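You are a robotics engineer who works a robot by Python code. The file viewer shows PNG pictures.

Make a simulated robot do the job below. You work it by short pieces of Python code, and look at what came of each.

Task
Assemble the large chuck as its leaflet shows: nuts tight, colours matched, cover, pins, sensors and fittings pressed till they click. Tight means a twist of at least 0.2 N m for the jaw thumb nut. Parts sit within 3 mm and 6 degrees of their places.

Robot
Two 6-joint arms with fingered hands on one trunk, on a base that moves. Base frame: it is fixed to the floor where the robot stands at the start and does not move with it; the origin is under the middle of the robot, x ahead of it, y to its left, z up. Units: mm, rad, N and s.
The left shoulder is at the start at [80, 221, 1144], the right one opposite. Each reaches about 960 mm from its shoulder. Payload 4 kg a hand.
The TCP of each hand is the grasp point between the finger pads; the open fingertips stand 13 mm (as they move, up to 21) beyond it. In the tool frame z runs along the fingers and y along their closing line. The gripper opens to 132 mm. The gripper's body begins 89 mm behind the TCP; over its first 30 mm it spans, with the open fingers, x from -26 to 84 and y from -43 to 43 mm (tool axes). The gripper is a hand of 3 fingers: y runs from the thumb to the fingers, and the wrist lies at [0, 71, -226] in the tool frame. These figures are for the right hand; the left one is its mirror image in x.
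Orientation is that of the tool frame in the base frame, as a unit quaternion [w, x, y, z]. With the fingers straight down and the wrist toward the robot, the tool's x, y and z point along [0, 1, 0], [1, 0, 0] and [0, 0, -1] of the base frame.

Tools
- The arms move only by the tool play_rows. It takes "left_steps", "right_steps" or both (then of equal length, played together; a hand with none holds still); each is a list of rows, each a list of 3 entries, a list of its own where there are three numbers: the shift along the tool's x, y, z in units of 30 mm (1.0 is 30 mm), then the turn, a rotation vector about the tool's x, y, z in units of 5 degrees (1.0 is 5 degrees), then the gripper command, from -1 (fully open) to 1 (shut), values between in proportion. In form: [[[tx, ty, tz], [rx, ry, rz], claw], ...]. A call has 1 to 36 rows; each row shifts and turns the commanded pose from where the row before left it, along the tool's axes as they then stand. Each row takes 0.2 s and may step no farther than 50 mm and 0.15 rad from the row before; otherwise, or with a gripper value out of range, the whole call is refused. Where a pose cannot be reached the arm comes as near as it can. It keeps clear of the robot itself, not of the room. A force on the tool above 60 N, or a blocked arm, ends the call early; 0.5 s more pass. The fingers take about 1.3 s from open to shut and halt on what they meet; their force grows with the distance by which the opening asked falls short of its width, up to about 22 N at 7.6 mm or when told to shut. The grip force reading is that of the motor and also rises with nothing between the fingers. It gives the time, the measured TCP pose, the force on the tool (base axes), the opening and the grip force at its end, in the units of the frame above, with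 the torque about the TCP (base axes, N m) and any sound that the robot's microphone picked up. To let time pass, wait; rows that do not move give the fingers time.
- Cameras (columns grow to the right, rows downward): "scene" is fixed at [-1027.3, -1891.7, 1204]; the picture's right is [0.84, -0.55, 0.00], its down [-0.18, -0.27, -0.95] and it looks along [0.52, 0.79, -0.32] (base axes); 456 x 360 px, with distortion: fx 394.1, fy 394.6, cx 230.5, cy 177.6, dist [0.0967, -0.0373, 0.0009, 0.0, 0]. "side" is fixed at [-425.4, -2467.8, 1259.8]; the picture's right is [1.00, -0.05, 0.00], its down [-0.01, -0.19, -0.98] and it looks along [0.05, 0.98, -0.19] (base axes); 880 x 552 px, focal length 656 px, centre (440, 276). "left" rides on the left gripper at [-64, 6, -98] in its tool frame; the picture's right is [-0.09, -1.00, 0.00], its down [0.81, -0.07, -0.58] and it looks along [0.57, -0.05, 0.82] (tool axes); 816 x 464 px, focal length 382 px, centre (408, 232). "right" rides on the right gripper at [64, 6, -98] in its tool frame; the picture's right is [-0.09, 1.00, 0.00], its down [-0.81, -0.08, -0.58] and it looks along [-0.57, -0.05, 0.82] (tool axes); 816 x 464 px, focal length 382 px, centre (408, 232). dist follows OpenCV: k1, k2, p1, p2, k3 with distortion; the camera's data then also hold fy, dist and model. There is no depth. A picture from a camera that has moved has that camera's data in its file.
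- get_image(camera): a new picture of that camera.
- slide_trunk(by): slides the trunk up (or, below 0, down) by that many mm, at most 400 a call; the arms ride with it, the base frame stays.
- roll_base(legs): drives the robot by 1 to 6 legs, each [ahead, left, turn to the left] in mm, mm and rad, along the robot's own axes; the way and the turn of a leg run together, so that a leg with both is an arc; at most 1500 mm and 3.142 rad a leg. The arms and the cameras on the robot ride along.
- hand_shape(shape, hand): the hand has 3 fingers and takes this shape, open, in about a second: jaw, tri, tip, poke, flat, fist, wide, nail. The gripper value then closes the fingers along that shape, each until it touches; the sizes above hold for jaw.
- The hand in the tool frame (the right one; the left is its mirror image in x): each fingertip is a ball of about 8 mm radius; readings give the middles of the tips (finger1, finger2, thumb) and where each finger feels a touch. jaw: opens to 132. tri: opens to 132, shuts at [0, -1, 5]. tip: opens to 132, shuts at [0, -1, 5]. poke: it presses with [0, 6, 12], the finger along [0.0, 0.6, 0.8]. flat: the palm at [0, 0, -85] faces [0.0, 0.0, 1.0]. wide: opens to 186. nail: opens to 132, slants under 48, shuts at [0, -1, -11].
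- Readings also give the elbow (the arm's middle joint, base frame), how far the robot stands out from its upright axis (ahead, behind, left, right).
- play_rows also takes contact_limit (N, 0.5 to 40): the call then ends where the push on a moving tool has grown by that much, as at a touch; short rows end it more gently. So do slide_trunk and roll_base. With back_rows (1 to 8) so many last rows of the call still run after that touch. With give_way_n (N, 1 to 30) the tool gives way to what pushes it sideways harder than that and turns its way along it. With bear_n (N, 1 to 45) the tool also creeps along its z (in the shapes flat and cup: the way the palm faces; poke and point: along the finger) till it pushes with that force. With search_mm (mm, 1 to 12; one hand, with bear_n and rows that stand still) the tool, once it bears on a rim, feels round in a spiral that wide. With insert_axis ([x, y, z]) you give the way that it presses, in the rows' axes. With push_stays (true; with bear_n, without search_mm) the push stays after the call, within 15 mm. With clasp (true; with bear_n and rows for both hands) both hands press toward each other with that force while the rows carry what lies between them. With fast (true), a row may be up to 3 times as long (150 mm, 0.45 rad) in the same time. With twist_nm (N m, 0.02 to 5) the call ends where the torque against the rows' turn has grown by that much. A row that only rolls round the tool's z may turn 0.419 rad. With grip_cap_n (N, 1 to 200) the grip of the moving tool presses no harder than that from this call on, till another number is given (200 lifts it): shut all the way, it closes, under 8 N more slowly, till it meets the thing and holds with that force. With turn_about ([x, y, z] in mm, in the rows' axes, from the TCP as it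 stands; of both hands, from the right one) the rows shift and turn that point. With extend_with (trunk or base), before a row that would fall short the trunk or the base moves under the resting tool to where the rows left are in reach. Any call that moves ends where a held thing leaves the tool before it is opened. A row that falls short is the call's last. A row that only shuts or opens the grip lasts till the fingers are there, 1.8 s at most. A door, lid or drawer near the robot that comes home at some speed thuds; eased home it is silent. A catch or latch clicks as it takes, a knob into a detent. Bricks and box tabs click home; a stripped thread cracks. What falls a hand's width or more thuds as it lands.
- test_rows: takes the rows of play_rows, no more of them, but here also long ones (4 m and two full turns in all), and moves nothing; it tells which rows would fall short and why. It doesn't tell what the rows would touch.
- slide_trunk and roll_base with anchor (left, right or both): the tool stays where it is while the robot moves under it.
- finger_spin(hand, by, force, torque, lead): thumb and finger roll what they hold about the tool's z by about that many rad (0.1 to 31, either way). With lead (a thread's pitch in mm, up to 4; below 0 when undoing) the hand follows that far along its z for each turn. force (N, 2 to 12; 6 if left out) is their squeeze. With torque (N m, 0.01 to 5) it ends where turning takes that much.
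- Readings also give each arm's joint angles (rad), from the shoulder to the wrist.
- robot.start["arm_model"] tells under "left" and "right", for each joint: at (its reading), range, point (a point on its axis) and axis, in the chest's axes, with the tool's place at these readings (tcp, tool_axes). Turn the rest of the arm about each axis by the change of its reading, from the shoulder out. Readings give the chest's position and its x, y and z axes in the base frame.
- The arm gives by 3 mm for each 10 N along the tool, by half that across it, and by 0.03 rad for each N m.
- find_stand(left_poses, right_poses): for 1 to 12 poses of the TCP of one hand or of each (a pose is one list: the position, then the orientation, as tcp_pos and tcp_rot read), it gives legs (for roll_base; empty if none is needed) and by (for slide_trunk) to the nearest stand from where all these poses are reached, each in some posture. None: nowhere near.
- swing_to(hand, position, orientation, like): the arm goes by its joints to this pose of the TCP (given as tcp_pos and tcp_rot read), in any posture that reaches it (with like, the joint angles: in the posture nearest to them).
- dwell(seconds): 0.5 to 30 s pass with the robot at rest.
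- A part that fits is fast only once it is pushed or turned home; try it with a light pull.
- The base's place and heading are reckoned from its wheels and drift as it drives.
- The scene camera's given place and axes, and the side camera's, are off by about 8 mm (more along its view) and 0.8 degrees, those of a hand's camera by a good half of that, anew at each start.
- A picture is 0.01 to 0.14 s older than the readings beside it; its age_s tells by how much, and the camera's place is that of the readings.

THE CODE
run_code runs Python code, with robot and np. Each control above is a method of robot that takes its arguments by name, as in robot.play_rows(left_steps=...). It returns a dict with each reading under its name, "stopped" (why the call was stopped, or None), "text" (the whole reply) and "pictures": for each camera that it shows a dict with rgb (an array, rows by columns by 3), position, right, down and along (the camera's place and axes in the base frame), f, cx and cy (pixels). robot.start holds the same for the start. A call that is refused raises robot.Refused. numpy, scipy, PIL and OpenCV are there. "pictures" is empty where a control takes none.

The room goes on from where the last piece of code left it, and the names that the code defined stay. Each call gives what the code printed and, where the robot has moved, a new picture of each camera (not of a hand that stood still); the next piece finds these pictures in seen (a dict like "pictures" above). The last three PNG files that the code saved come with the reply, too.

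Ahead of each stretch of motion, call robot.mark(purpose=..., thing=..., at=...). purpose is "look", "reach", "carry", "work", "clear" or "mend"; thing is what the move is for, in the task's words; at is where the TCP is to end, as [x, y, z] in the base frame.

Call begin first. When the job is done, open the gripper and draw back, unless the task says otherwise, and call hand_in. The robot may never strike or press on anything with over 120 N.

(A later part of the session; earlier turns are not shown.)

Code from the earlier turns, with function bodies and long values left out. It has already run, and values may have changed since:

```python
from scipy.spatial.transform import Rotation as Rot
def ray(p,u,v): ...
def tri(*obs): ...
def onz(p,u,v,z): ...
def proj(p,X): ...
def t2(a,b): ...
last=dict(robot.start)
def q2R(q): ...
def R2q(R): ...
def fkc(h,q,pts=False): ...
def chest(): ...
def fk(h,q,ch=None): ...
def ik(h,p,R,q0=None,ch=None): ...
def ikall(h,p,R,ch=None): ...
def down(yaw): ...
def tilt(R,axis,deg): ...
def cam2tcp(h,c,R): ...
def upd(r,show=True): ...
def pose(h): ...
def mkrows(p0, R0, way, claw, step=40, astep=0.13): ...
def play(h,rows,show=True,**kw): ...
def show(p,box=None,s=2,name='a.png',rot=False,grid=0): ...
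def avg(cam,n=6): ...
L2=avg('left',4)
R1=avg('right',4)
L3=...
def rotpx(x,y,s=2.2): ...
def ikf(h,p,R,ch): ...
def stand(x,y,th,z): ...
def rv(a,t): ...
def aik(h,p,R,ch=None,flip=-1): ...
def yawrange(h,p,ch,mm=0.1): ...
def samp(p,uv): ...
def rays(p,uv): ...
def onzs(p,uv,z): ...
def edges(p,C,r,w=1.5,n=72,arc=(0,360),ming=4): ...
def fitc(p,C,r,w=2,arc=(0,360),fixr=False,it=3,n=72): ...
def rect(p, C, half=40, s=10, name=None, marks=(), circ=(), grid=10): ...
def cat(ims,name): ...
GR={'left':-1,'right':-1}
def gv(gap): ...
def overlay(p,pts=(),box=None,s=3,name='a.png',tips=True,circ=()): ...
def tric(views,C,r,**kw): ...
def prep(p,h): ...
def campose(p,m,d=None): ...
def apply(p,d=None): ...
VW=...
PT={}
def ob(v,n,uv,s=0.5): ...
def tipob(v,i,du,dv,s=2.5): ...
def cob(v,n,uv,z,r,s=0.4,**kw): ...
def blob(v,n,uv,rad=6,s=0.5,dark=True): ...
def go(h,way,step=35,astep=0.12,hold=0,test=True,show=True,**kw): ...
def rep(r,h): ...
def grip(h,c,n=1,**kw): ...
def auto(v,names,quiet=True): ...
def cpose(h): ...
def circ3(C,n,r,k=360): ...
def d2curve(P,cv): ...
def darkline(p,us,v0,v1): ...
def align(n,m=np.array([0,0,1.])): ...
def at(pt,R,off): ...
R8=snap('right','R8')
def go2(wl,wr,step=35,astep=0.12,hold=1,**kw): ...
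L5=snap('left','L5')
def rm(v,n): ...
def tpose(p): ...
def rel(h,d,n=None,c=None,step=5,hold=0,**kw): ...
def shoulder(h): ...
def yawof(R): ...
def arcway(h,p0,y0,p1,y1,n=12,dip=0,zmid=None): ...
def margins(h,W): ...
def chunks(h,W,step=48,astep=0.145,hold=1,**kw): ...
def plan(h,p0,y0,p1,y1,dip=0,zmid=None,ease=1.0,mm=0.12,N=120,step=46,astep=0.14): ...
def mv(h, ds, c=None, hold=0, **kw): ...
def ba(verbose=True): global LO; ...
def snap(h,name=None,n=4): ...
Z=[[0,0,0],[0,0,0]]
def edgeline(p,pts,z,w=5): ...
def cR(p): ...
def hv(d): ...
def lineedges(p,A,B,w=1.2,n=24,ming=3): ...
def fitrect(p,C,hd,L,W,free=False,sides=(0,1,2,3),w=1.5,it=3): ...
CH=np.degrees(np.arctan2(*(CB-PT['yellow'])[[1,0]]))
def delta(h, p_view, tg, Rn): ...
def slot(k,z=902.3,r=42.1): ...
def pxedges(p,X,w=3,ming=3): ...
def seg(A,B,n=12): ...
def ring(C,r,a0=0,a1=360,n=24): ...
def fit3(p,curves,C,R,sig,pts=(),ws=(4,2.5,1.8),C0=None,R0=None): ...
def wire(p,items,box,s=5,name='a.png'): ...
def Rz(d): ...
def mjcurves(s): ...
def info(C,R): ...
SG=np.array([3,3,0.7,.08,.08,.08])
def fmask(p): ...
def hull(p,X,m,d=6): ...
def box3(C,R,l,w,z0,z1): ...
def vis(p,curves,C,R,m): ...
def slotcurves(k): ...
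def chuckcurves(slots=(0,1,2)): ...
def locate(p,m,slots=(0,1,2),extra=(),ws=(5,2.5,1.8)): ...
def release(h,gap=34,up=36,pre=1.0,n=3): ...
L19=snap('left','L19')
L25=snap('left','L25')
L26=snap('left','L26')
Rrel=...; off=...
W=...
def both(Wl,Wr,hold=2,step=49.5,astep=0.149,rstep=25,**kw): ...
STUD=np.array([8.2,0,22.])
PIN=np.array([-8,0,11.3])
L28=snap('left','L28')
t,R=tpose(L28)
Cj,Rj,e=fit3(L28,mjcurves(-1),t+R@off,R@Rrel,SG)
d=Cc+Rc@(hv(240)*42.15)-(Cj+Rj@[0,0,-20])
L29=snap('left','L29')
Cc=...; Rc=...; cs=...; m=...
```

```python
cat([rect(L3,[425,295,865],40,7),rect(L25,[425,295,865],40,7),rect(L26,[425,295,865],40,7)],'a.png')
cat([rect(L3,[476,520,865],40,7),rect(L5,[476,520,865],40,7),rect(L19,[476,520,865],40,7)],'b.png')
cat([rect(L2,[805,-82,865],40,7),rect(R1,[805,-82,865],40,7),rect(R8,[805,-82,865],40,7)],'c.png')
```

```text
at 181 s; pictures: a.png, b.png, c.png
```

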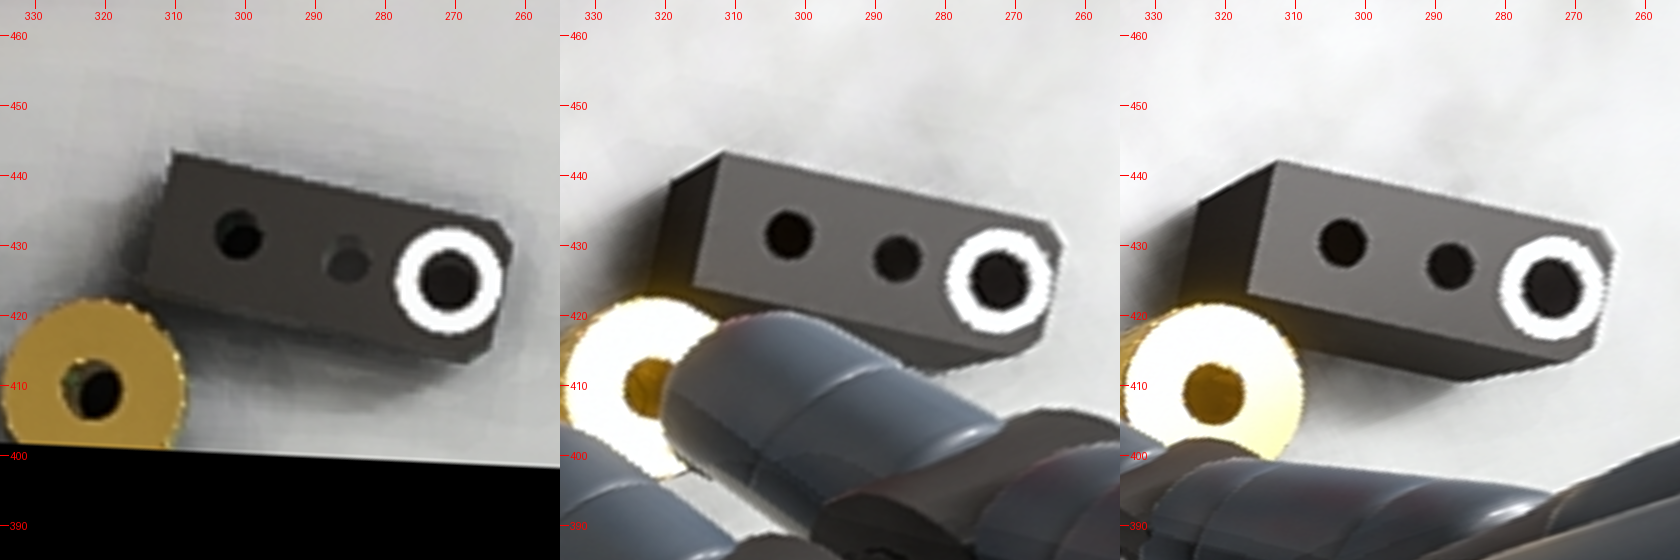

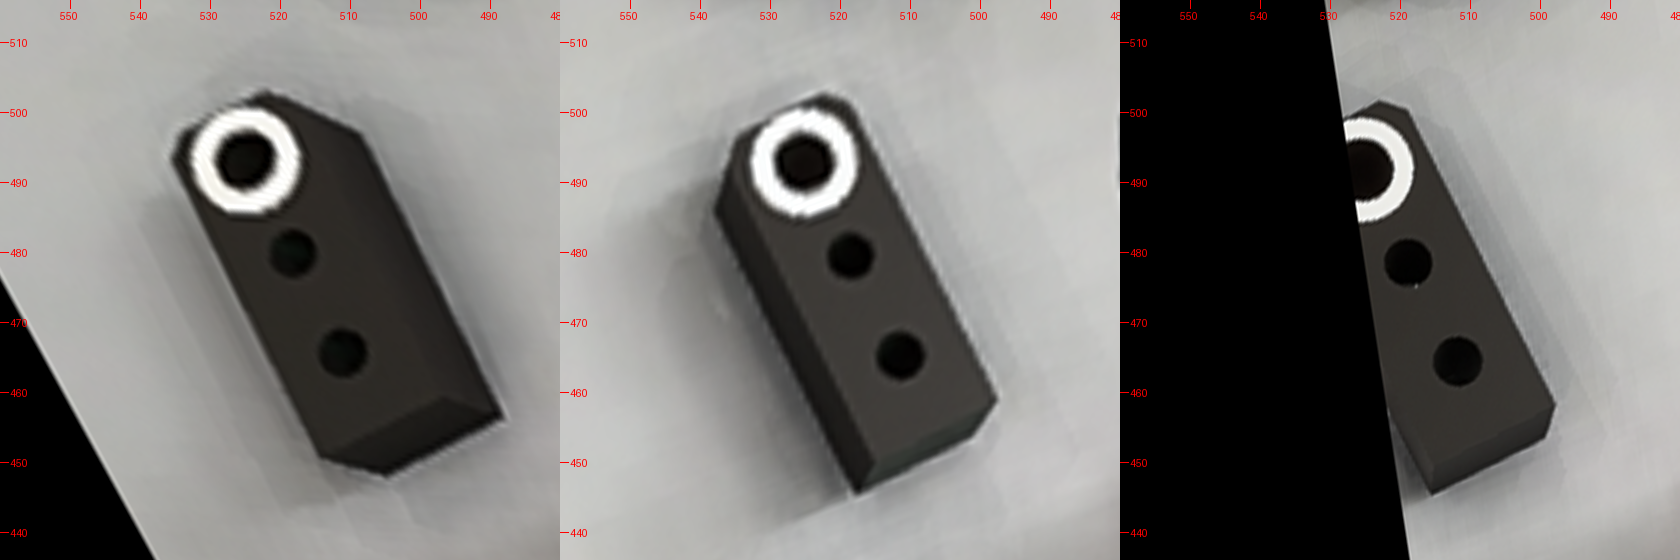

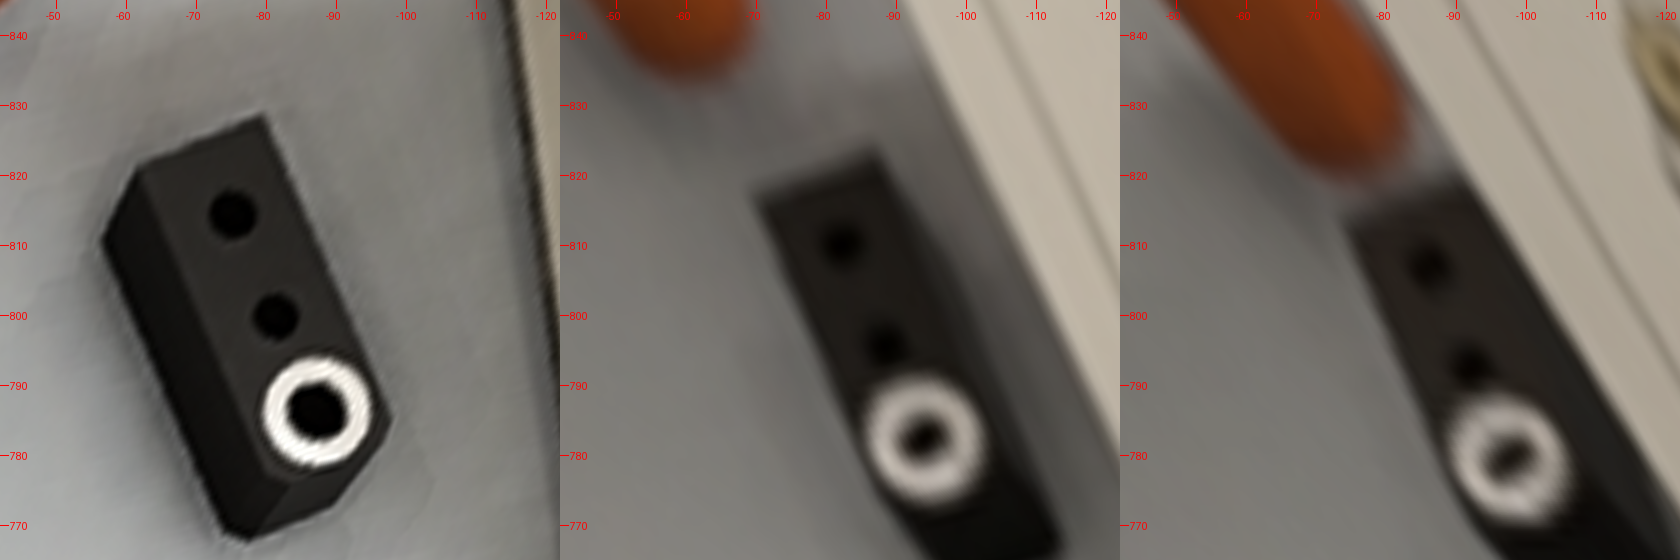

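```python
print(last['trunk travel left (down, up)'],last['chest position'])
c0=np.array(last['chest position'])
for zc in (1560,1585):
    ch=(np.array([c0[0],c0[1],zc]),np.eye(3))
    print(zc,'tj1',[(z,aik('left',[428.5,289,z],down(348.3),ch)[0].round(2).tolist(),round(aik('left',[428.5,289,z],down(348.3),ch)[1],2)) for z in (865,885,905)])
    print('  tj2',[round(aik('left',[476,517,z],down(295.7),ch)[1],2) for z in (865,920)],'R',[round(aik('left',slot(2,z),down(158),ch)[1],2) for z in (920,970)],'L',[round(aik('left',slot(1,z),down(218),ch)[1],2) for z in (920,970)],aik('left',slot(2,920),down(158),ch)[0],aik('left',slot(1,920),down(218),ch)[0])
    print('  nutF',yawrange('left',[543,517,865],ch),'nutD',yawrange('left',[447,45,865],ch))
print(aik('right',*cpose('right')))
```

```text
[-695.0, 145.0] [132.7, -73.1, 1443.7]
1560 tj1 [(865, [0.42, -0.15, 0.0, 1.55, -0.42, -1.97, -0.67], 0.03), (885, [0.42, -0.16, 0.0, 1.63, -0.43, -2.03, -0.7], -0.02), (905, [0.42, -0.17, 0.0, 1.69, -0.44, -2.08, -0.73], -0.07)]
  tj2 [0.82, 0.68] R [0.78, 0.68] L [0.45, 0.32] [-1.074  0.434  0.     0.979 -0.541 -0.915 -2.226] [-1.072  0.427  0.     0.99  -0.685 -1.558 -1.347]
  nutF (240, 355) nutD (165, 280)
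1585 tj1 [(865, [0.42, -0.13, 0.0, 1.46, -0.41, -1.9, -0.64], 0.1), (885, [0.42, -0.14, 0.0, 1.54, -0.42, -1.96, -0.67], 0.05), (905, [0.42, -0.16, 0.0, 1.61, -0.43, -2.01, -0.69], -0.01)]
  tj2 [0.88, 0.74] R [0.79, 0.72] L [0.52, 0.38] [-1.074  0.466  0.     0.851 -0.583 -0.834 -2.159] [-1.072  0.458  0.     0.865 -0.688 -1.485 -1.287]
  nutF (235, 335) nutD (165, 290)
(array([ 0.566,  0.309,  0.   ,  1.599, -0.606, -1.543, -2.148]), 0.46430861752828023)
at 181 s; pictures: none, as the robot has not moved
```

```python
robot.mark(purpose='reach',thing='top jaw',at=[428.5,289,865])
r=upd(robot.slide_trunk(by=141,anchor='both'));rep(r,'left');print(last['chest position'],last['trunk travel left (down, up)'])
p,R=cpose('left');tg=np.array([428.5,289,915.]);sh=shoulder('left');a=np.arctan2(*(tg-sh)[[1,0]]);AX=np.array([np.sin(a),-np.cos(a),0])
Rh=rv(AX,np.radians(8))@down(348.3);print(aik('left',tg,Rh))
def plan2(h,p0,R0,y0,p1,R1,y1,**kw):
    # as plan, but the ends may lean: the lean is blended in
    W=plan(h,p0,y0,p1,y1,**kw);n=len(W);E0=Rot.from_matrix(R0@down(y0).T).as_rotvec();E1=Rot.from_matrix(R1@down(y1).T).as_rotvec();out=[]
    for i,(p,R) in enumerate(W):
        s=(i+1)/n;cur=Rot.from_matrix(R@down(yawtw(R)).T).as_rotvec()
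        w0=max(0,1-s*3);w1=max(0,1-(1-s)*3)
        e=E0*w0+E1*w1
        if np.linalg.norm(e)>1e-9:
            k=max(0,1-max(0,cur@e)/(e@e));R=Rot.from_rotvec(e*k).as_matrix()@R
        out.append((p,R))
    print('margins',min(margins(h,out)));return out
def yawtw(R): return yawof(align(R[:,2],np.array([0,0,-1.]))@R)
W=plan2('left',p,R,yawof(R),tg,Rh,348.3,dip=20,zmid=965,N=200,astep=0.135)
W=[(w[0],w[1],gv(32)) for w in W]
r=chunks('left',W,step=49.5,astep=0.149,hold=2)
L31=snap('left','L31');rect(L31,[425,295,863],40,12,'a.png')
```

```text
t 184.1 stopped: None
t=184.1 left [ 528.3 -335.4  957.8] yaw 157.9 z [ 0.001 -0.007] F [-0.4, -0.6, 0.1] T [0.02, 0.02, 0.01] gap 33.5 gf 0.0 stopped: None
[132.8, -73.2, 1583.2] [-836.0, 4.0]
(array([ 0.397, -0.249,  0.   ,  1.739, -0.42 , -1.932, -0.626]), 0.07537590747515077)
tilt max 11.0 min margin -0.04 n 27
margins 0.06
29 rows
t=190.6 left [428.5 290.5 915.9] yaw 347.7 z [0.116 0.074] F [0.2, -0.6, 0.7] T [0.0, 0.01, 0.0] gap 31.7 gf 0.0 stopped: None
at 191 s; pictures: scene, left, side, a.png
```

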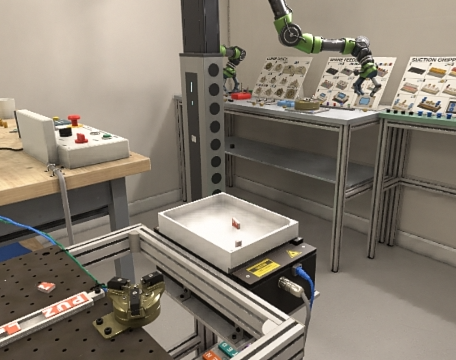

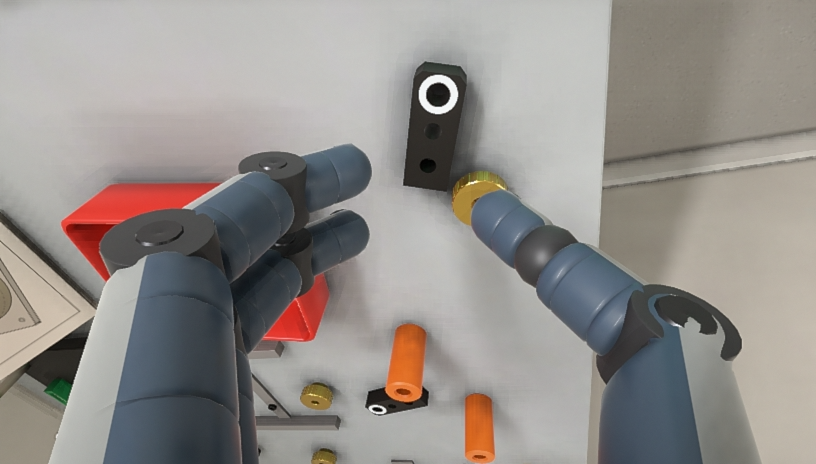

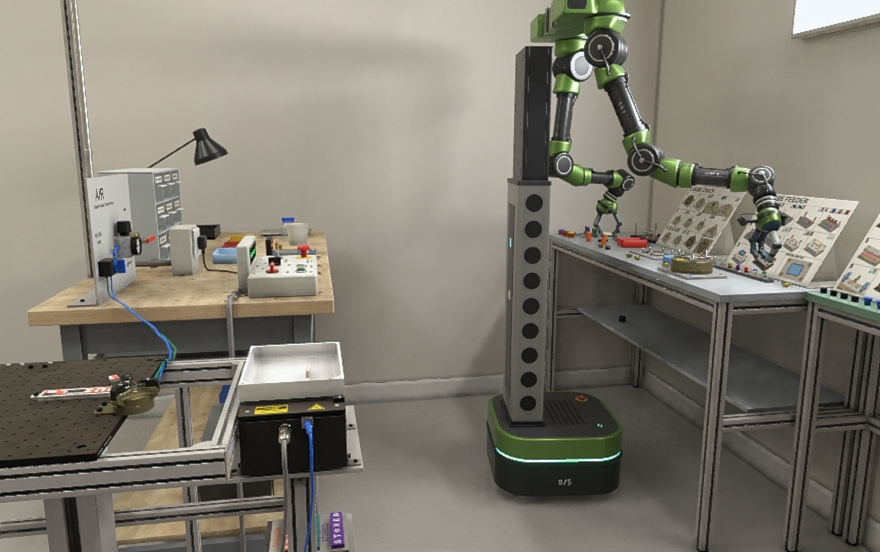

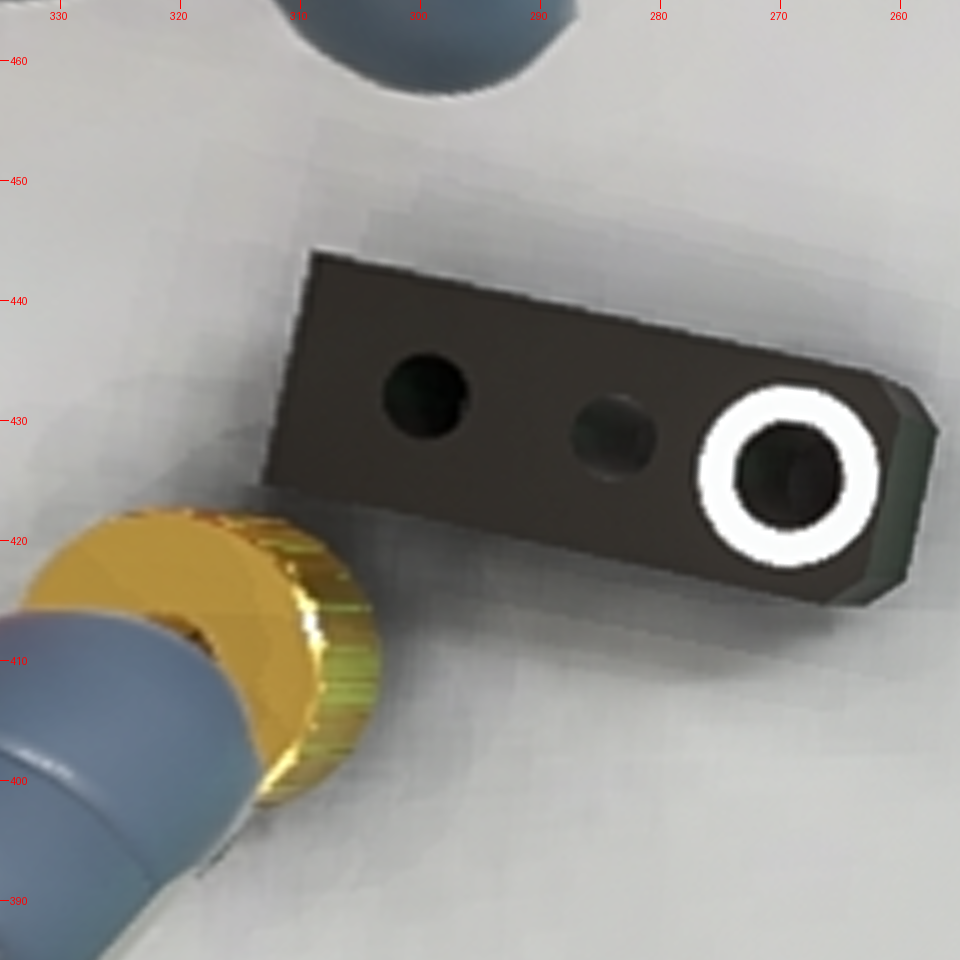

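```python
for n,X,r in (('t1ring',[425.5,270,863],7.6),('t1stud',[432,300,863],3.5)):
    for v in ('L3','L25','L26','L31'):
        p=VW[v];X0=np.array(X,float)+({'L25':[-0.5,1.5,0],'L26':[-1,2,0]}.get(v,[0,0,0]));f=fitc(p,X0,r,w=1.5);ob(v,n,f['uv'],0.4);print(v,n,f['C'].round(2),round(f['r'],2),f['n'])
ba(1);print(PT['t1ring'],PT['t1stud'],np.linalg.norm(PT['t1ring']-PT['t1stud']))
z=(PT['t1ring'][2]+PT['t1stud'][2])/2
a=fitc(L31,[432,299.5,z],3.5,w=1);b=fitc(L31,[428.6,283.8,z],3.5,w=1);c=fitc(L31,[425.5,269.3,z],7.6,w=1);c2=fitc(L31,[425.5,269.3,z],4.4,w=1)
hd=np.degrees(np.arctan2(*(a['C']-c['C'])[[1,0]]));print(hd,[(round((x['C']-a['C'])@hv(hd),2),round(x['r'],2)) for x in (a,b,c,c2)])
f=fitrect(L31,a['C']-13*hv(hd),hd,50,20,True,sides=(0,2,3));print(f,(f['C']-a['C'])@hv(hd)+f['L']/2)
```

```text
L3 t1ring [425.19 270.8  863.  ] 7.58 72
L25 t1ring [425.38 270.39 863.  ] 7.53 72
L26 t1ring [424.59 270.38 863.  ] 7.51 72
L31 t1ring [425.32 269.28 863.  ] 7.52 72
L3 t1stud [431.8  301.09 863.  ] 3.5 68
L25 t1stud [431.99 300.75 863.  ] 3.47 72
L26 t1stud [431.14 300.84 863.  ] 3.49 72
L31 t1stud [431.96 299.52 863.  ] 3.53 69
right [-1.596 -8.393 -1.374] [ 0.171 -0.042 -0.55 ] sd [0.5 0.4 0.5] [0.12 0.09 0.07]
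left [ 1.029  3.591 -0.019] [ 0.247 -0.258 -0.164] sd [0.5 0.5 0.7] [0.11 0.13 0.07]
left offset [-0.363 -2.371  0.425] view shifts rms 0.27 0.016
px rms 0.14 []
[425.249 269.938 862.407] [431.882 300.314 862.298] 31.092087639554794
77.64517557383112 [(np.float64(0.0), np.float64(3.55)), (np.float64(-16.12), np.float64(3.46)), (np.float64(-31.06), np.float64(7.54)), (np.float64(-31.07), np.float64(4.61))]
{'C': array([429.095, 287.58 , 862.352]), 'hd': np.float64(77.67899962029827), 'L': np.float64(49.80981372892276), 'W': np.float64(19.96603353243165), 'n': 76} 11.904900396890897
at 191 s; pictures: none, as the robot has not moved
```

```python
def tjcurves(s):
    # origin: middle of the top face, +x outward; s=+1: the camera looks at the outer end
    cs=[ring([13,0,0],3.52),ring([-3.05,0,0],3.48),ring([-18.05,0,0],7.54,n=40),ring([-18.05,0,0],4.58,n=32),seg([24.9,-8,0],[24.9,8,0])]
    cs+=[seg([23,10,0],[-21,10,0],30),seg([23,-10,0],[-21,-10,0],30)]
    return cs
ZT=850.3
Cj,Rj,e=fit3(L31,tjcurves(-1),a['C']-13*hv(hd),Rz(hd),np.array([3,3,.5,.002,.002,.05]));print(info(Cj,Rj),e)
hd=np.degrees(np.arctan2(Rj[1,0],Rj[0,0]));Rn=down(hd+270);tg=at(Cj,Rn,[0,0,0]);tg[2]=864.3;a_,Rn2=delta('left',L31,tg,Rn)
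r=go('left',[(a_+[0,0,18],Rn2,gv(30),12),(a_+[0,0,5],Rn2,None,7),(a_,Rn2,None,2)],hold=1,contact_limit=3,astep=0.06)
L32=snap('left','L32');t,R=tpose(L32);C2,Rj2,e=fit3(L32,tjcurves(-1),Cj,Rj,np.array([3,3,.5,.002,.002,.05]));print(info(C2,Rj2),e,R.T@(C2-t))
```

```text
(array([429.09, 287.57, 862.34]), 'hd 77.7', 'tilt', array([-0., -0.])) 0.1
t=194.0 left [429.6 289.4 864.9] yaw 347.9 z [0.001 0.004] F [-0.6, -0.6, 1.6] T [0.02, 0.05, 0.02] gap 30.3 gf 0.0 stopped: stopped in row 9 (left hand): the force on the tool changed by as much as was asked; the commanded pose now lies on the row's line, as far along as the tool got
   | left_touch: [-, -, [-2.6, -25.8, 15.3]]
(array([429.63, 286.84, 862.43]), 'hd 77.6', 'tilt', array([-0., -0.])) 0.2 [-0.152  0.416  2.875]
at 194 s; pictures: scene, left, side
```

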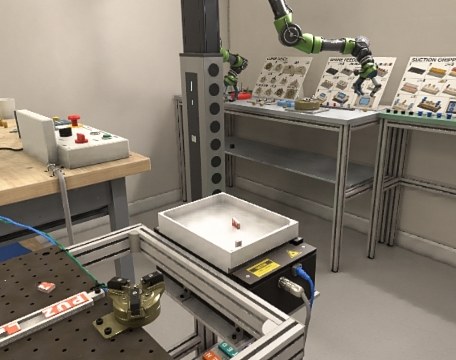

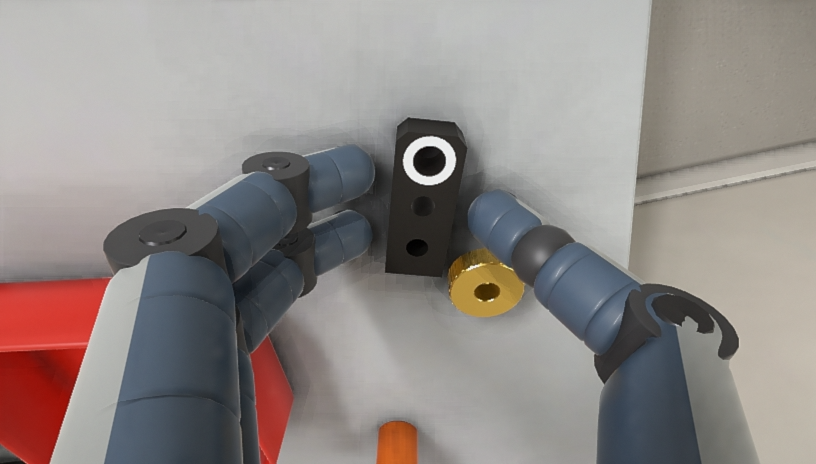

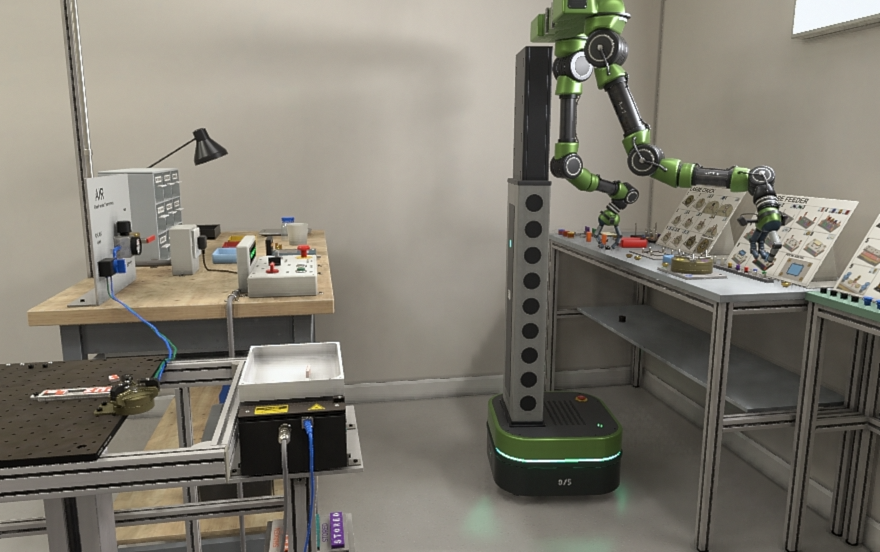

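```python
r=play('left',[[[0,0.3/30,0.7/30],[0,0,0],gv(24)],Z+[1]],grip_cap_n=11);GR['left']=1;print(last['left_fingertips'])
L33=snap('left','L33');t,R=tpose(L33);C2,Rj2,e=fit3(L33,vis(L33,tjcurves(-1),C2,Rj2,fmask(L33)),C2,Rj2,np.array([3,3,.5,.05,.05,.05]));off=R.T@(C2-t);Rrel=R.T@Rj2;print(info(C2,Rj2),e,off)
robot.mark(purpose='carry',thing='top jaw',at=slot(2,925,37).tolist())
r=mv('left',[([0,0,8],4),([0,0,12],6)],hold=1)
L34=snap('left','L34');t,R=tpose(L34);C2,Rj2,e=fit3(L34,vis(L34,tjcurves(-1),t+R@off,R@Rrel,fmask(L34)),t+R@off,R@Rrel,np.array([3,3,.7,.08,.08,.05]));print(info(C2,Rj2),e,R.T@(C2-t))
```

```text
t=195.5 left [429.5 289.5 864.5] yaw 347.9 z [0.003 0.004] F [1.2, -0.1, 0.5] T [-0.01, 0.01, 0.03] gap 21.1 gf 11.4 stopped: None
   | left_touch: [[-11.9, 10.8, 4.5], [10.8, 11.0, 4.0], [-0.3, -8.3, 2.7]]
[[-11.8, 17.3, 3.8], [11.8, 17.0, 5.2], [-0.1, -16.2, 3.9]]
(array([430.82, 286.77, 862.51]), 'hd 79.5', 'tilt', array([ 0.7, -0.5])) 0.17 [-0.001  1.668  2.455]
t=196.8 left [429.3 289.8 883.3] yaw 347.9 z [0.004 0.003] F [-0.4, 0.7, 0.0] T [-0.03, -0.01, 0.06] gap 20.8 gf 11.5 stopped: None
   | left_touch: [[-12.1, 11.1, 3.6], [10.4, 11.8, 3.5], [-0.5, -9.7, 3.4]]
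(array([430.61, 286.97, 881.36]), 'hd 79.6', 'tilt', array([2.3, 0.5])) 0.2 [-0.111  1.68   2.387]
at 197 s; pictures: scene, left, side
```

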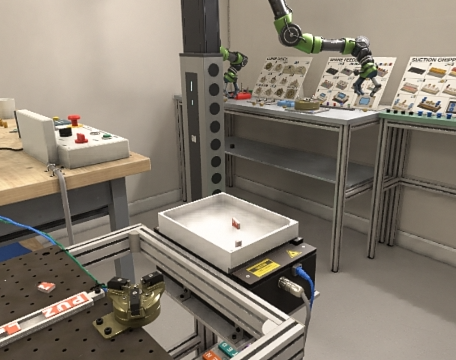

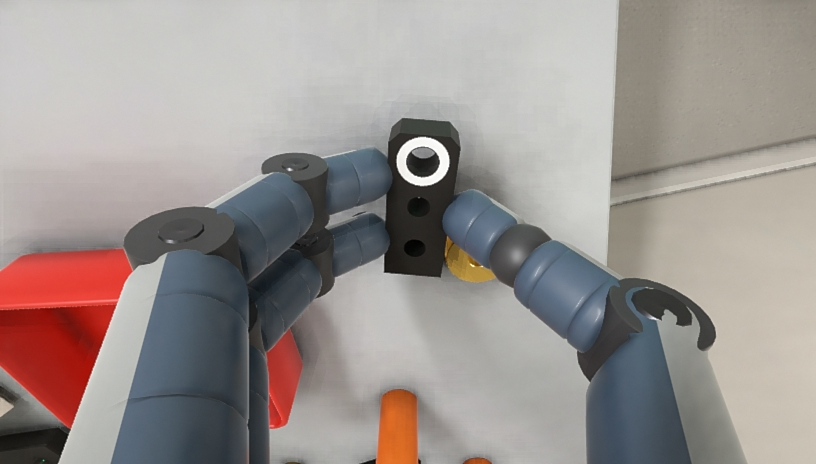

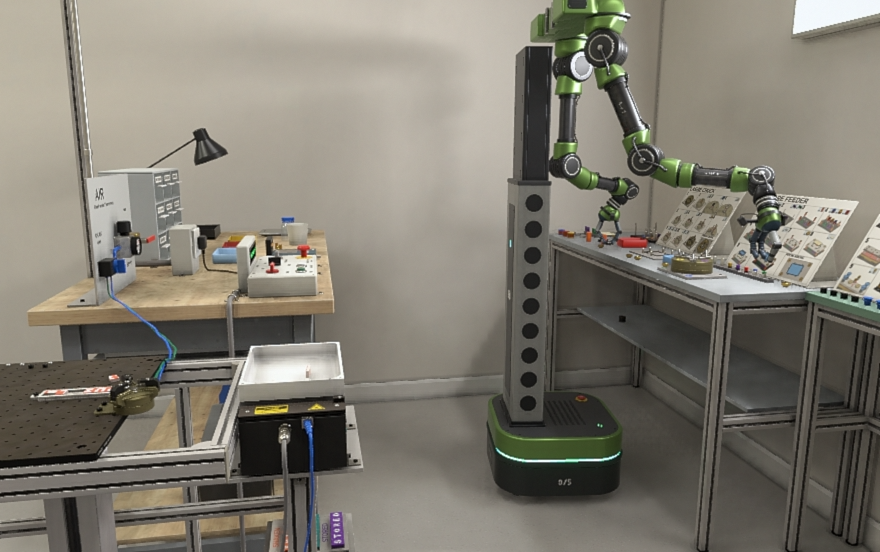

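```python
off=R.T@(C2-t);Rrel=R.T@Rj2
p,R=cpose('left');Rn=down(CH+150-1.7);tg=at(slot(2,953,36.9),Rn,off)
Rh=rv(AX,np.radians(7))@R;p1=p+[0,0,28]
W=[(p1,Rh,None,14)]+plan2('left',p1,Rh,347.9,tg,Rn,CH+150-1.7,dip=20,zmid=965,N=200,astep=0.135,ease=1.3)
r=chunks('left',W,step=49.5,astep=0.149,hold=2);print(last['left_fingertips'])
def scene_mask(p,tops=(),d=3):
    m=fmask(p)
    for k in range(3):
        m=hull(p,box3(slot(k,910.3),Rz(CH+120*k),22,10.2,-8,0),m,d=d)
        m=hull(p,box3(slot(k,910.3),Rz(CH+120*k),11.5,3,0,22),m,d=d)
    for k in tops: m=hull(p,box3(slot(k,922.3,37),Rz(CH+120*k),25,10,-12,0),m,d=d)
    return m
def heldtj(p,off,Rrel,s):
    t,R=tpose(p);C,Rj,e=fit3(p,vis(p,tjcurves(s),t+R@off,R@Rrel,fmask(p))+[seg([s*24.9,-7,-12],[s*24.9,7,-12])],t+R@off,R@Rrel,np.array([3,3,.6,.08,.08,.05]));print('held',info(C,Rj),e,R.T@(C-t));return C,Rj
L35=snap('left','L35');Cj,Rj=heldtj(L35,off,Rrel,-1)
m=hull(L35,box3(Cj,Rj,25,10,-12,0),scene_mask(L35),d=3)
Cc,Rc,cs=locate(L35,m,slots=(),extra=[ring([0,0,6.9],19,0,360,48)])
MJ={2:(41.8,0.3),1:(41.9,0.0),0:(42.0,-0.35)}
def mjpose(k,Cc,Rc): return Cc+Rc@Rz(120*k)@[MJ[k][0],MJ[k][1],8],Rc@Rz(120*k)
Cm,Rm=mjpose(2,Cc,Rc)
wire(L35,[(cs,Cc,Rc,'cyan'),(tjcurves(-1),Cj,Rj,'red'),([ring(STUD,2.4),ring(PIN,1.7),seg([-21.9,-9,0],[-21.9,9,0])],Cm,Rm,'lime')],(270,0,590,300),4)
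print('stud',Cm+Rm@STUD-(Cj+Rj@[13,0,-12]),'pin',Cm+Rm@PIN-(Cj+Rj@[-3.05,0,-12]))
```

```text
tilt max 9.0 min margin 0.03 n 28
margins 0.08
32 rows
t=203.5 left [ 530.5 -335.7  954.7] yaw 156.4 z [ 0.004 -0.   ] F [0.9, -0.6, 0.1] T [-0.02, 0.03, 0.0] gap 19.7 gf 10.7 stopped: None
   | left_touch: [[-11.8, 11.1, 3.5], [11.5, 10.1, 4.1], [0.3, -9.9, 2.6]]
[[-11.8, 17.3, 3.8], [11.3, 16.5, 3.9], [-0.1, -16.2, 3.9]]
held (array([ 529.48, -336.83,  953.77]), 'hd 248.2', 'tilt', array([-0.3, -1.7])) 0.28 [-0.834  1.127  1.323]
chuck here [-0.03 -0.01 -0.02] ('hd 7.9', 'tilt', array([ 0., -0.])) 0.19 116
stud [-1.225  0.999 -9.118] pin [ -1.088   1.114 -20.294]
at 203 s; pictures: scene, left, side, a.png
```

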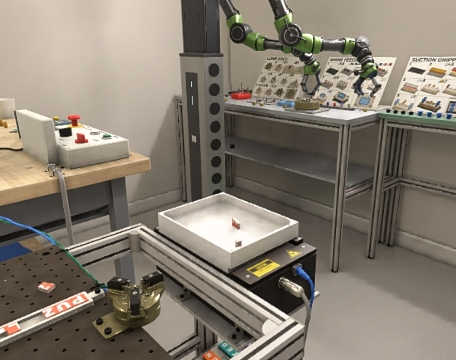

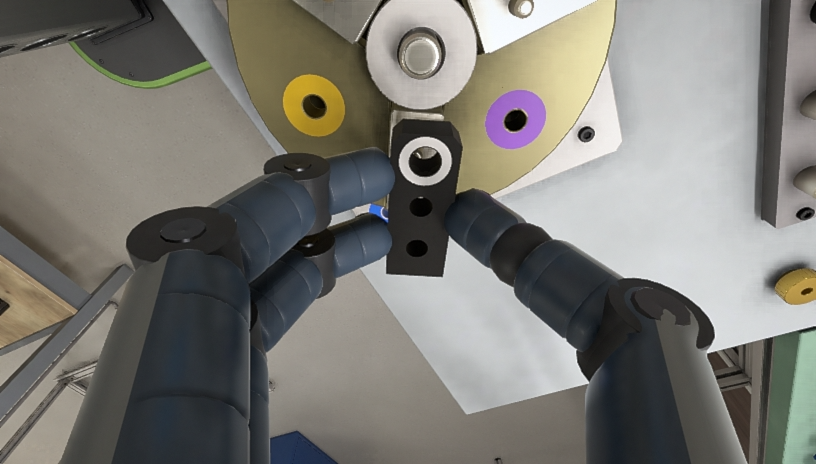

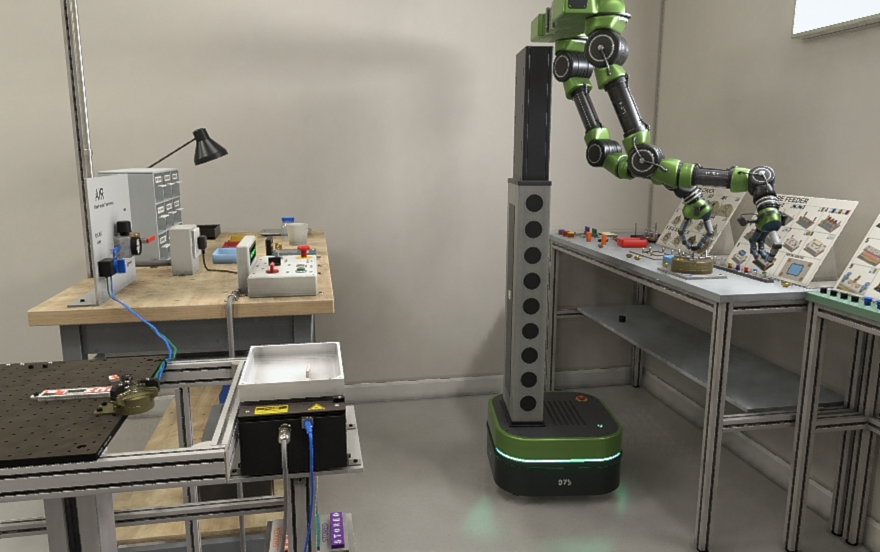

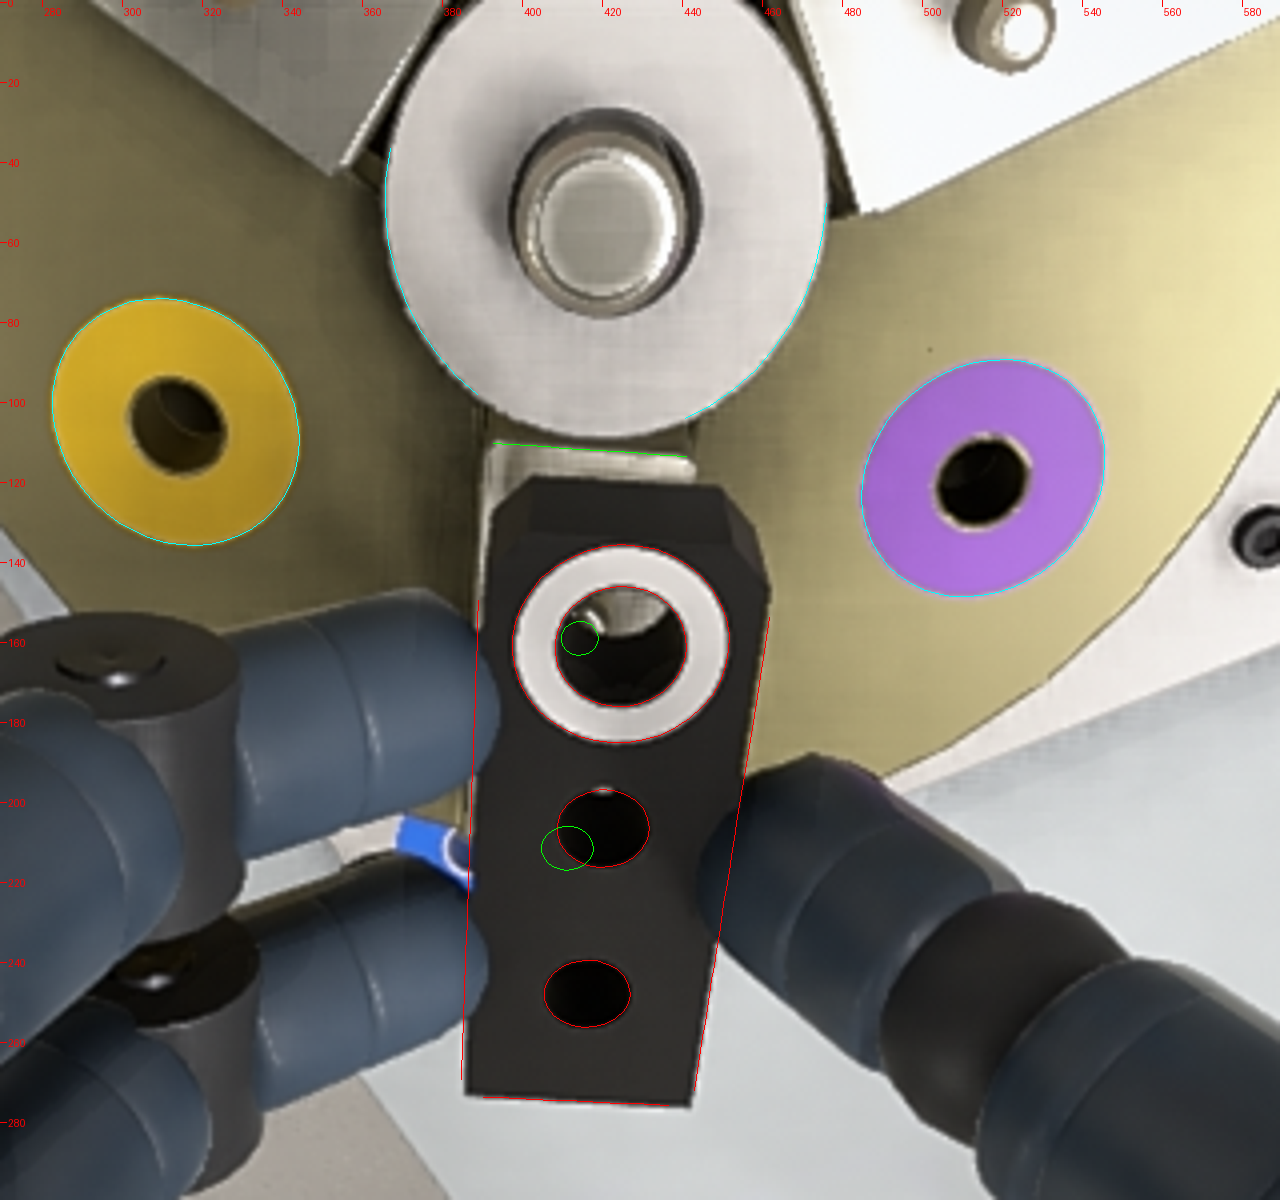

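```python
r=mv('left',[([-1.1,1.3,-5],2.5),([0,0,-28],2)],contact_limit=4)
L36=snap('left','L36');show(L36,(340,90,540,320),4,'a.png')
```

```text
t=205.6 left [ 530.  -336.5  944.6] yaw 156.4 z [0.003 0.   ] F [1.3, 0.5, -0.2] T [0.03, 0.04, -0.05] gap 20.1 gf 11.0 stopped: stopped in row 8 (left hand): the force on the tool changed by as much as was asked; the commanded pose now lies on the row's line, as far along as the tool got
   | left_touch: [[-12.5, 11.1, 4.0], [11.2, 10.3, 4.2], [0.3, -9.0, 2.7]]
at 206 s; pictures: scene, left, side, a.png
```

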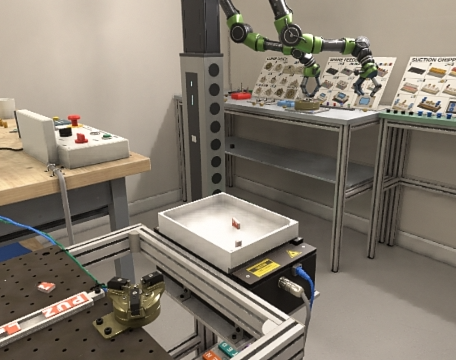

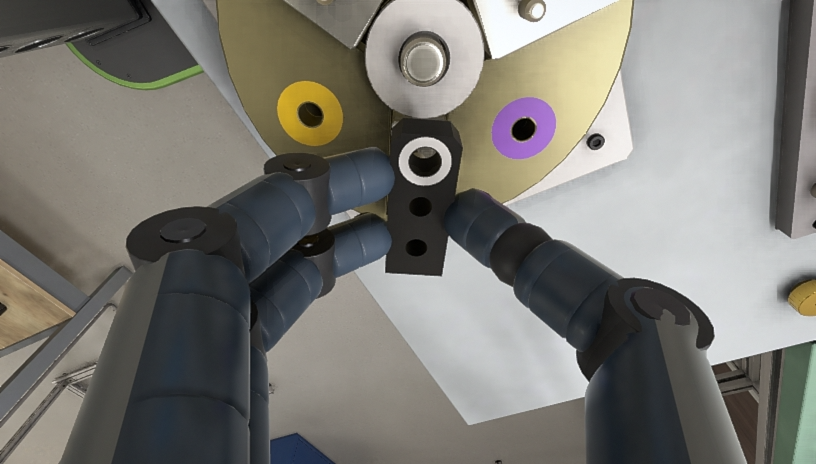

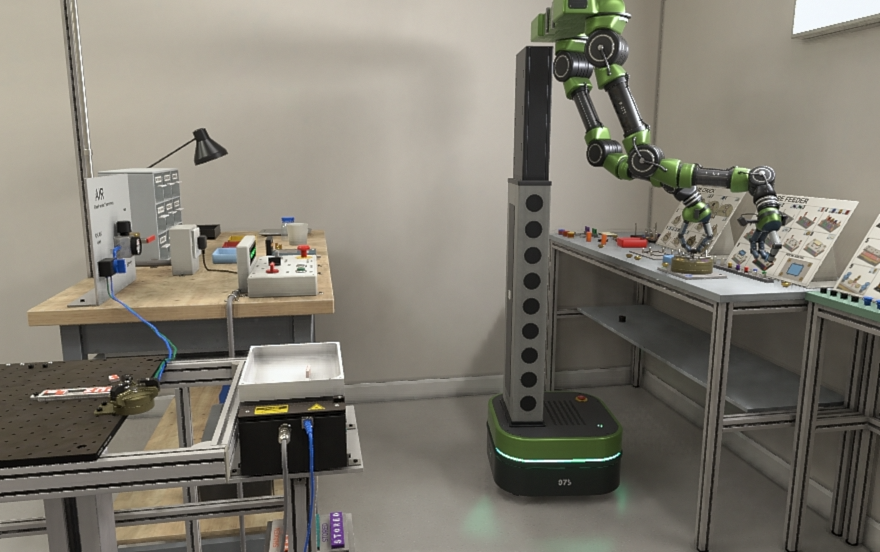

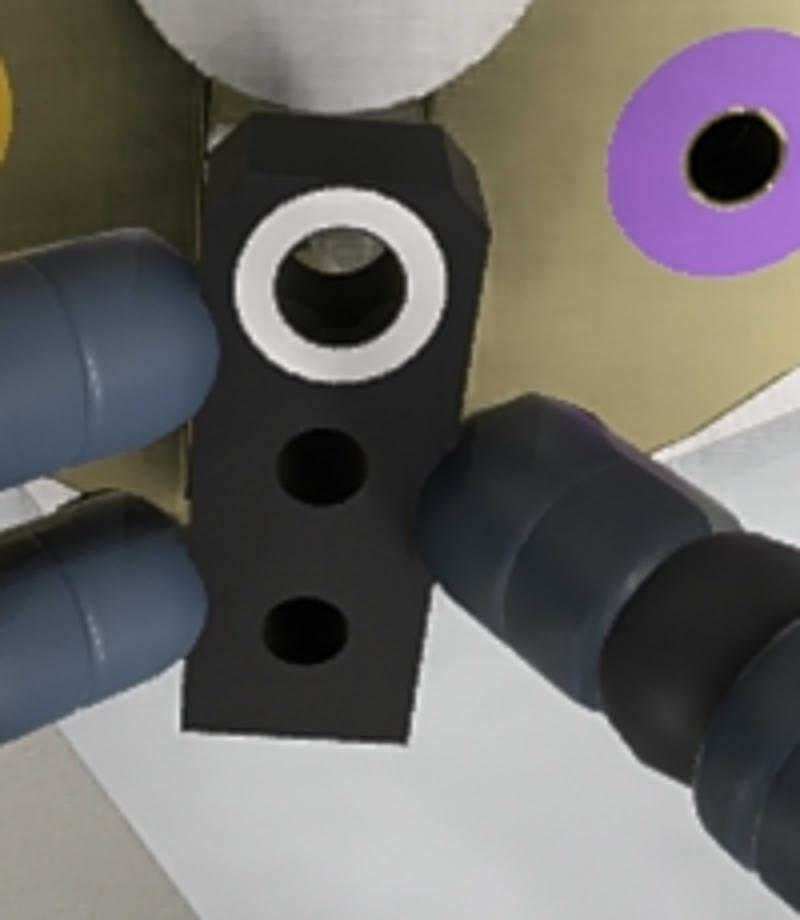

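```python
def tjcheck(p,k,s,tops=(),name='a.png'):
    global Cj,Rj,Cc,Rc,Cm,Rm
    Cj,Rj=heldtj(p,off,Rrel,s);m=hull(p,box3(Cj,Rj,25,10,-12,0),scene_mask(p,tops),d=3)
    Cc,Rc,cs=locate(p,m,slots=(),extra=[ring([0,0,6.9],19,0,360,48)] if not tops else [ring([0,0,6.9],19,0,360,72)])
    Cm,Rm=mjpose(k,Cc,Rc)
    wire(p,[(cs,Cc,Rc,'cyan'),(tjcurves(s),Cj,Rj,'red'),([ring(STUD,2.4),ring(PIN,1.7),seg([-21.9,-9,0],[-21.9,9,0]),seg([21.9,-9,0],[21.9,9,0])],Cm,Rm,'lime')],(270,20,590,340),3.3,name)
    a,b=Cm+Rm@STUD-(Cj+Rj@[13,0,-12]),Cm+Rm@PIN-(Cj+Rj@[-3.05,0,-12]);print('stud',a,'pin',b);return a,b
a,b=tjcheck(L36,2,-1)
```

```text
held (array([ 528.7 , -337.99,  942.99]), 'hd 247.9', 'tilt', array([-0.8, -1.8])) 0.26 [-0.482  1.209  2.043]
chuck here [ 0.11 -1.01  0.16] ('hd 7.9', 'tilt', array([ 0., -0.])) 0.2 115
stud [-0.368  1.111  1.919] pin [-0.307  1.259 -9.341]
at 206 s; pictures: a.png
```

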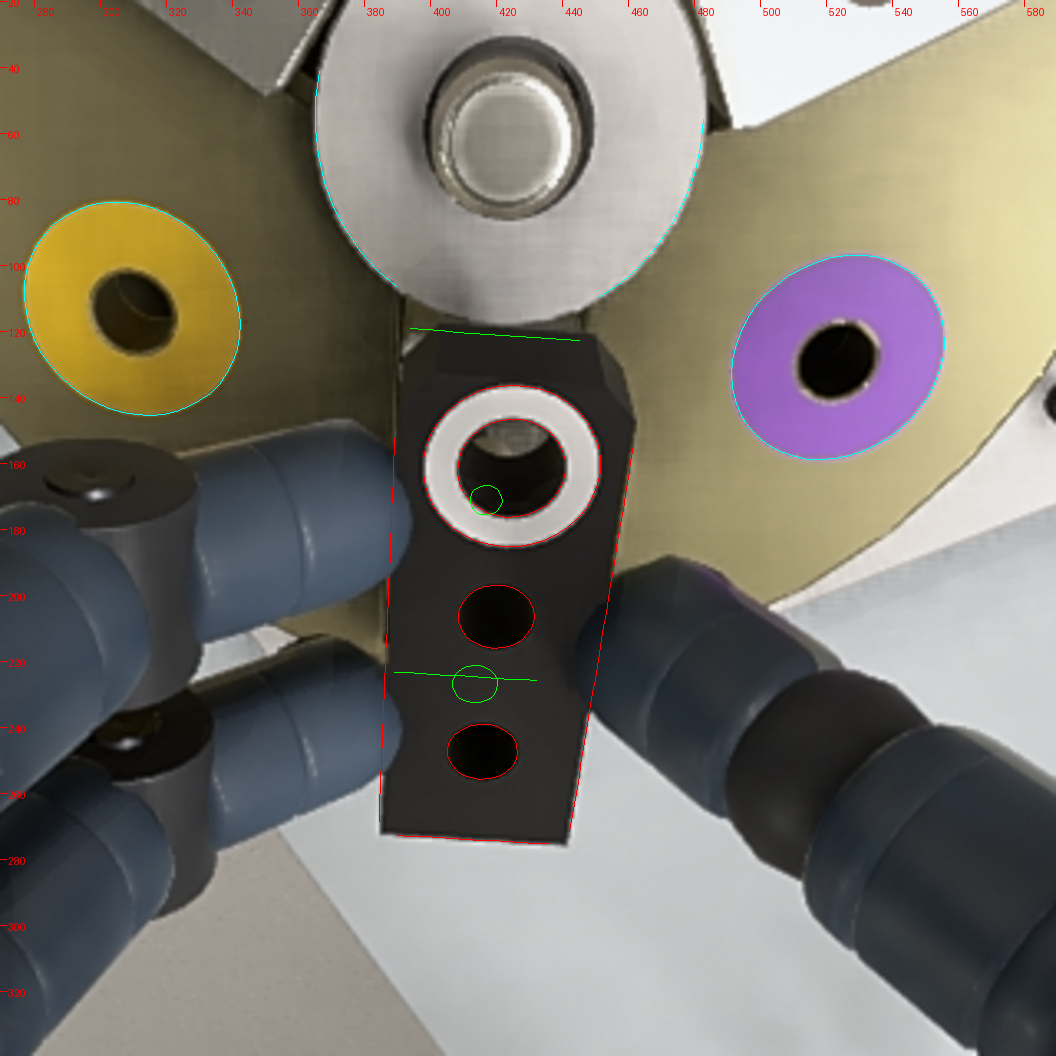

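```python
r=mv('left',[([-0.4,1.3,0.5],1),([0,0,-24],2)],contact_limit=4)
L37=snap('left','L37');a,b=tjcheck(L37,2,-1)
```

```text
t=208.7 left [ 529.9 -334.8  923.7] yaw 156.4 z [ 0.005 -0.001] F [0.8, -0.3, 3.6] T [0.01, 0.03, -0.04] gap 20.1 gf 10.9 stopped: None
   | left_touch: [[-11.8, 11.6, 4.2], [11.0, 10.7, 3.9], [-0.2, -9.8, 3.0]]
held (array([ 528.77, -335.89,  923.51]), 'hd 247.9', 'tilt', array([-0.2, -1.5])) 0.37 [-0.867  1.254  0.64 ]
chuck here [ 0.31 -0.43 -0.03] ('hd 7.8', 'tilt', array([-0., -0.])) 0.16 117
stud [-0.155 -0.319 21.086] pin [-0.074 -0.183  9.977]
at 209 s; pictures: scene, left, side, a.png
```

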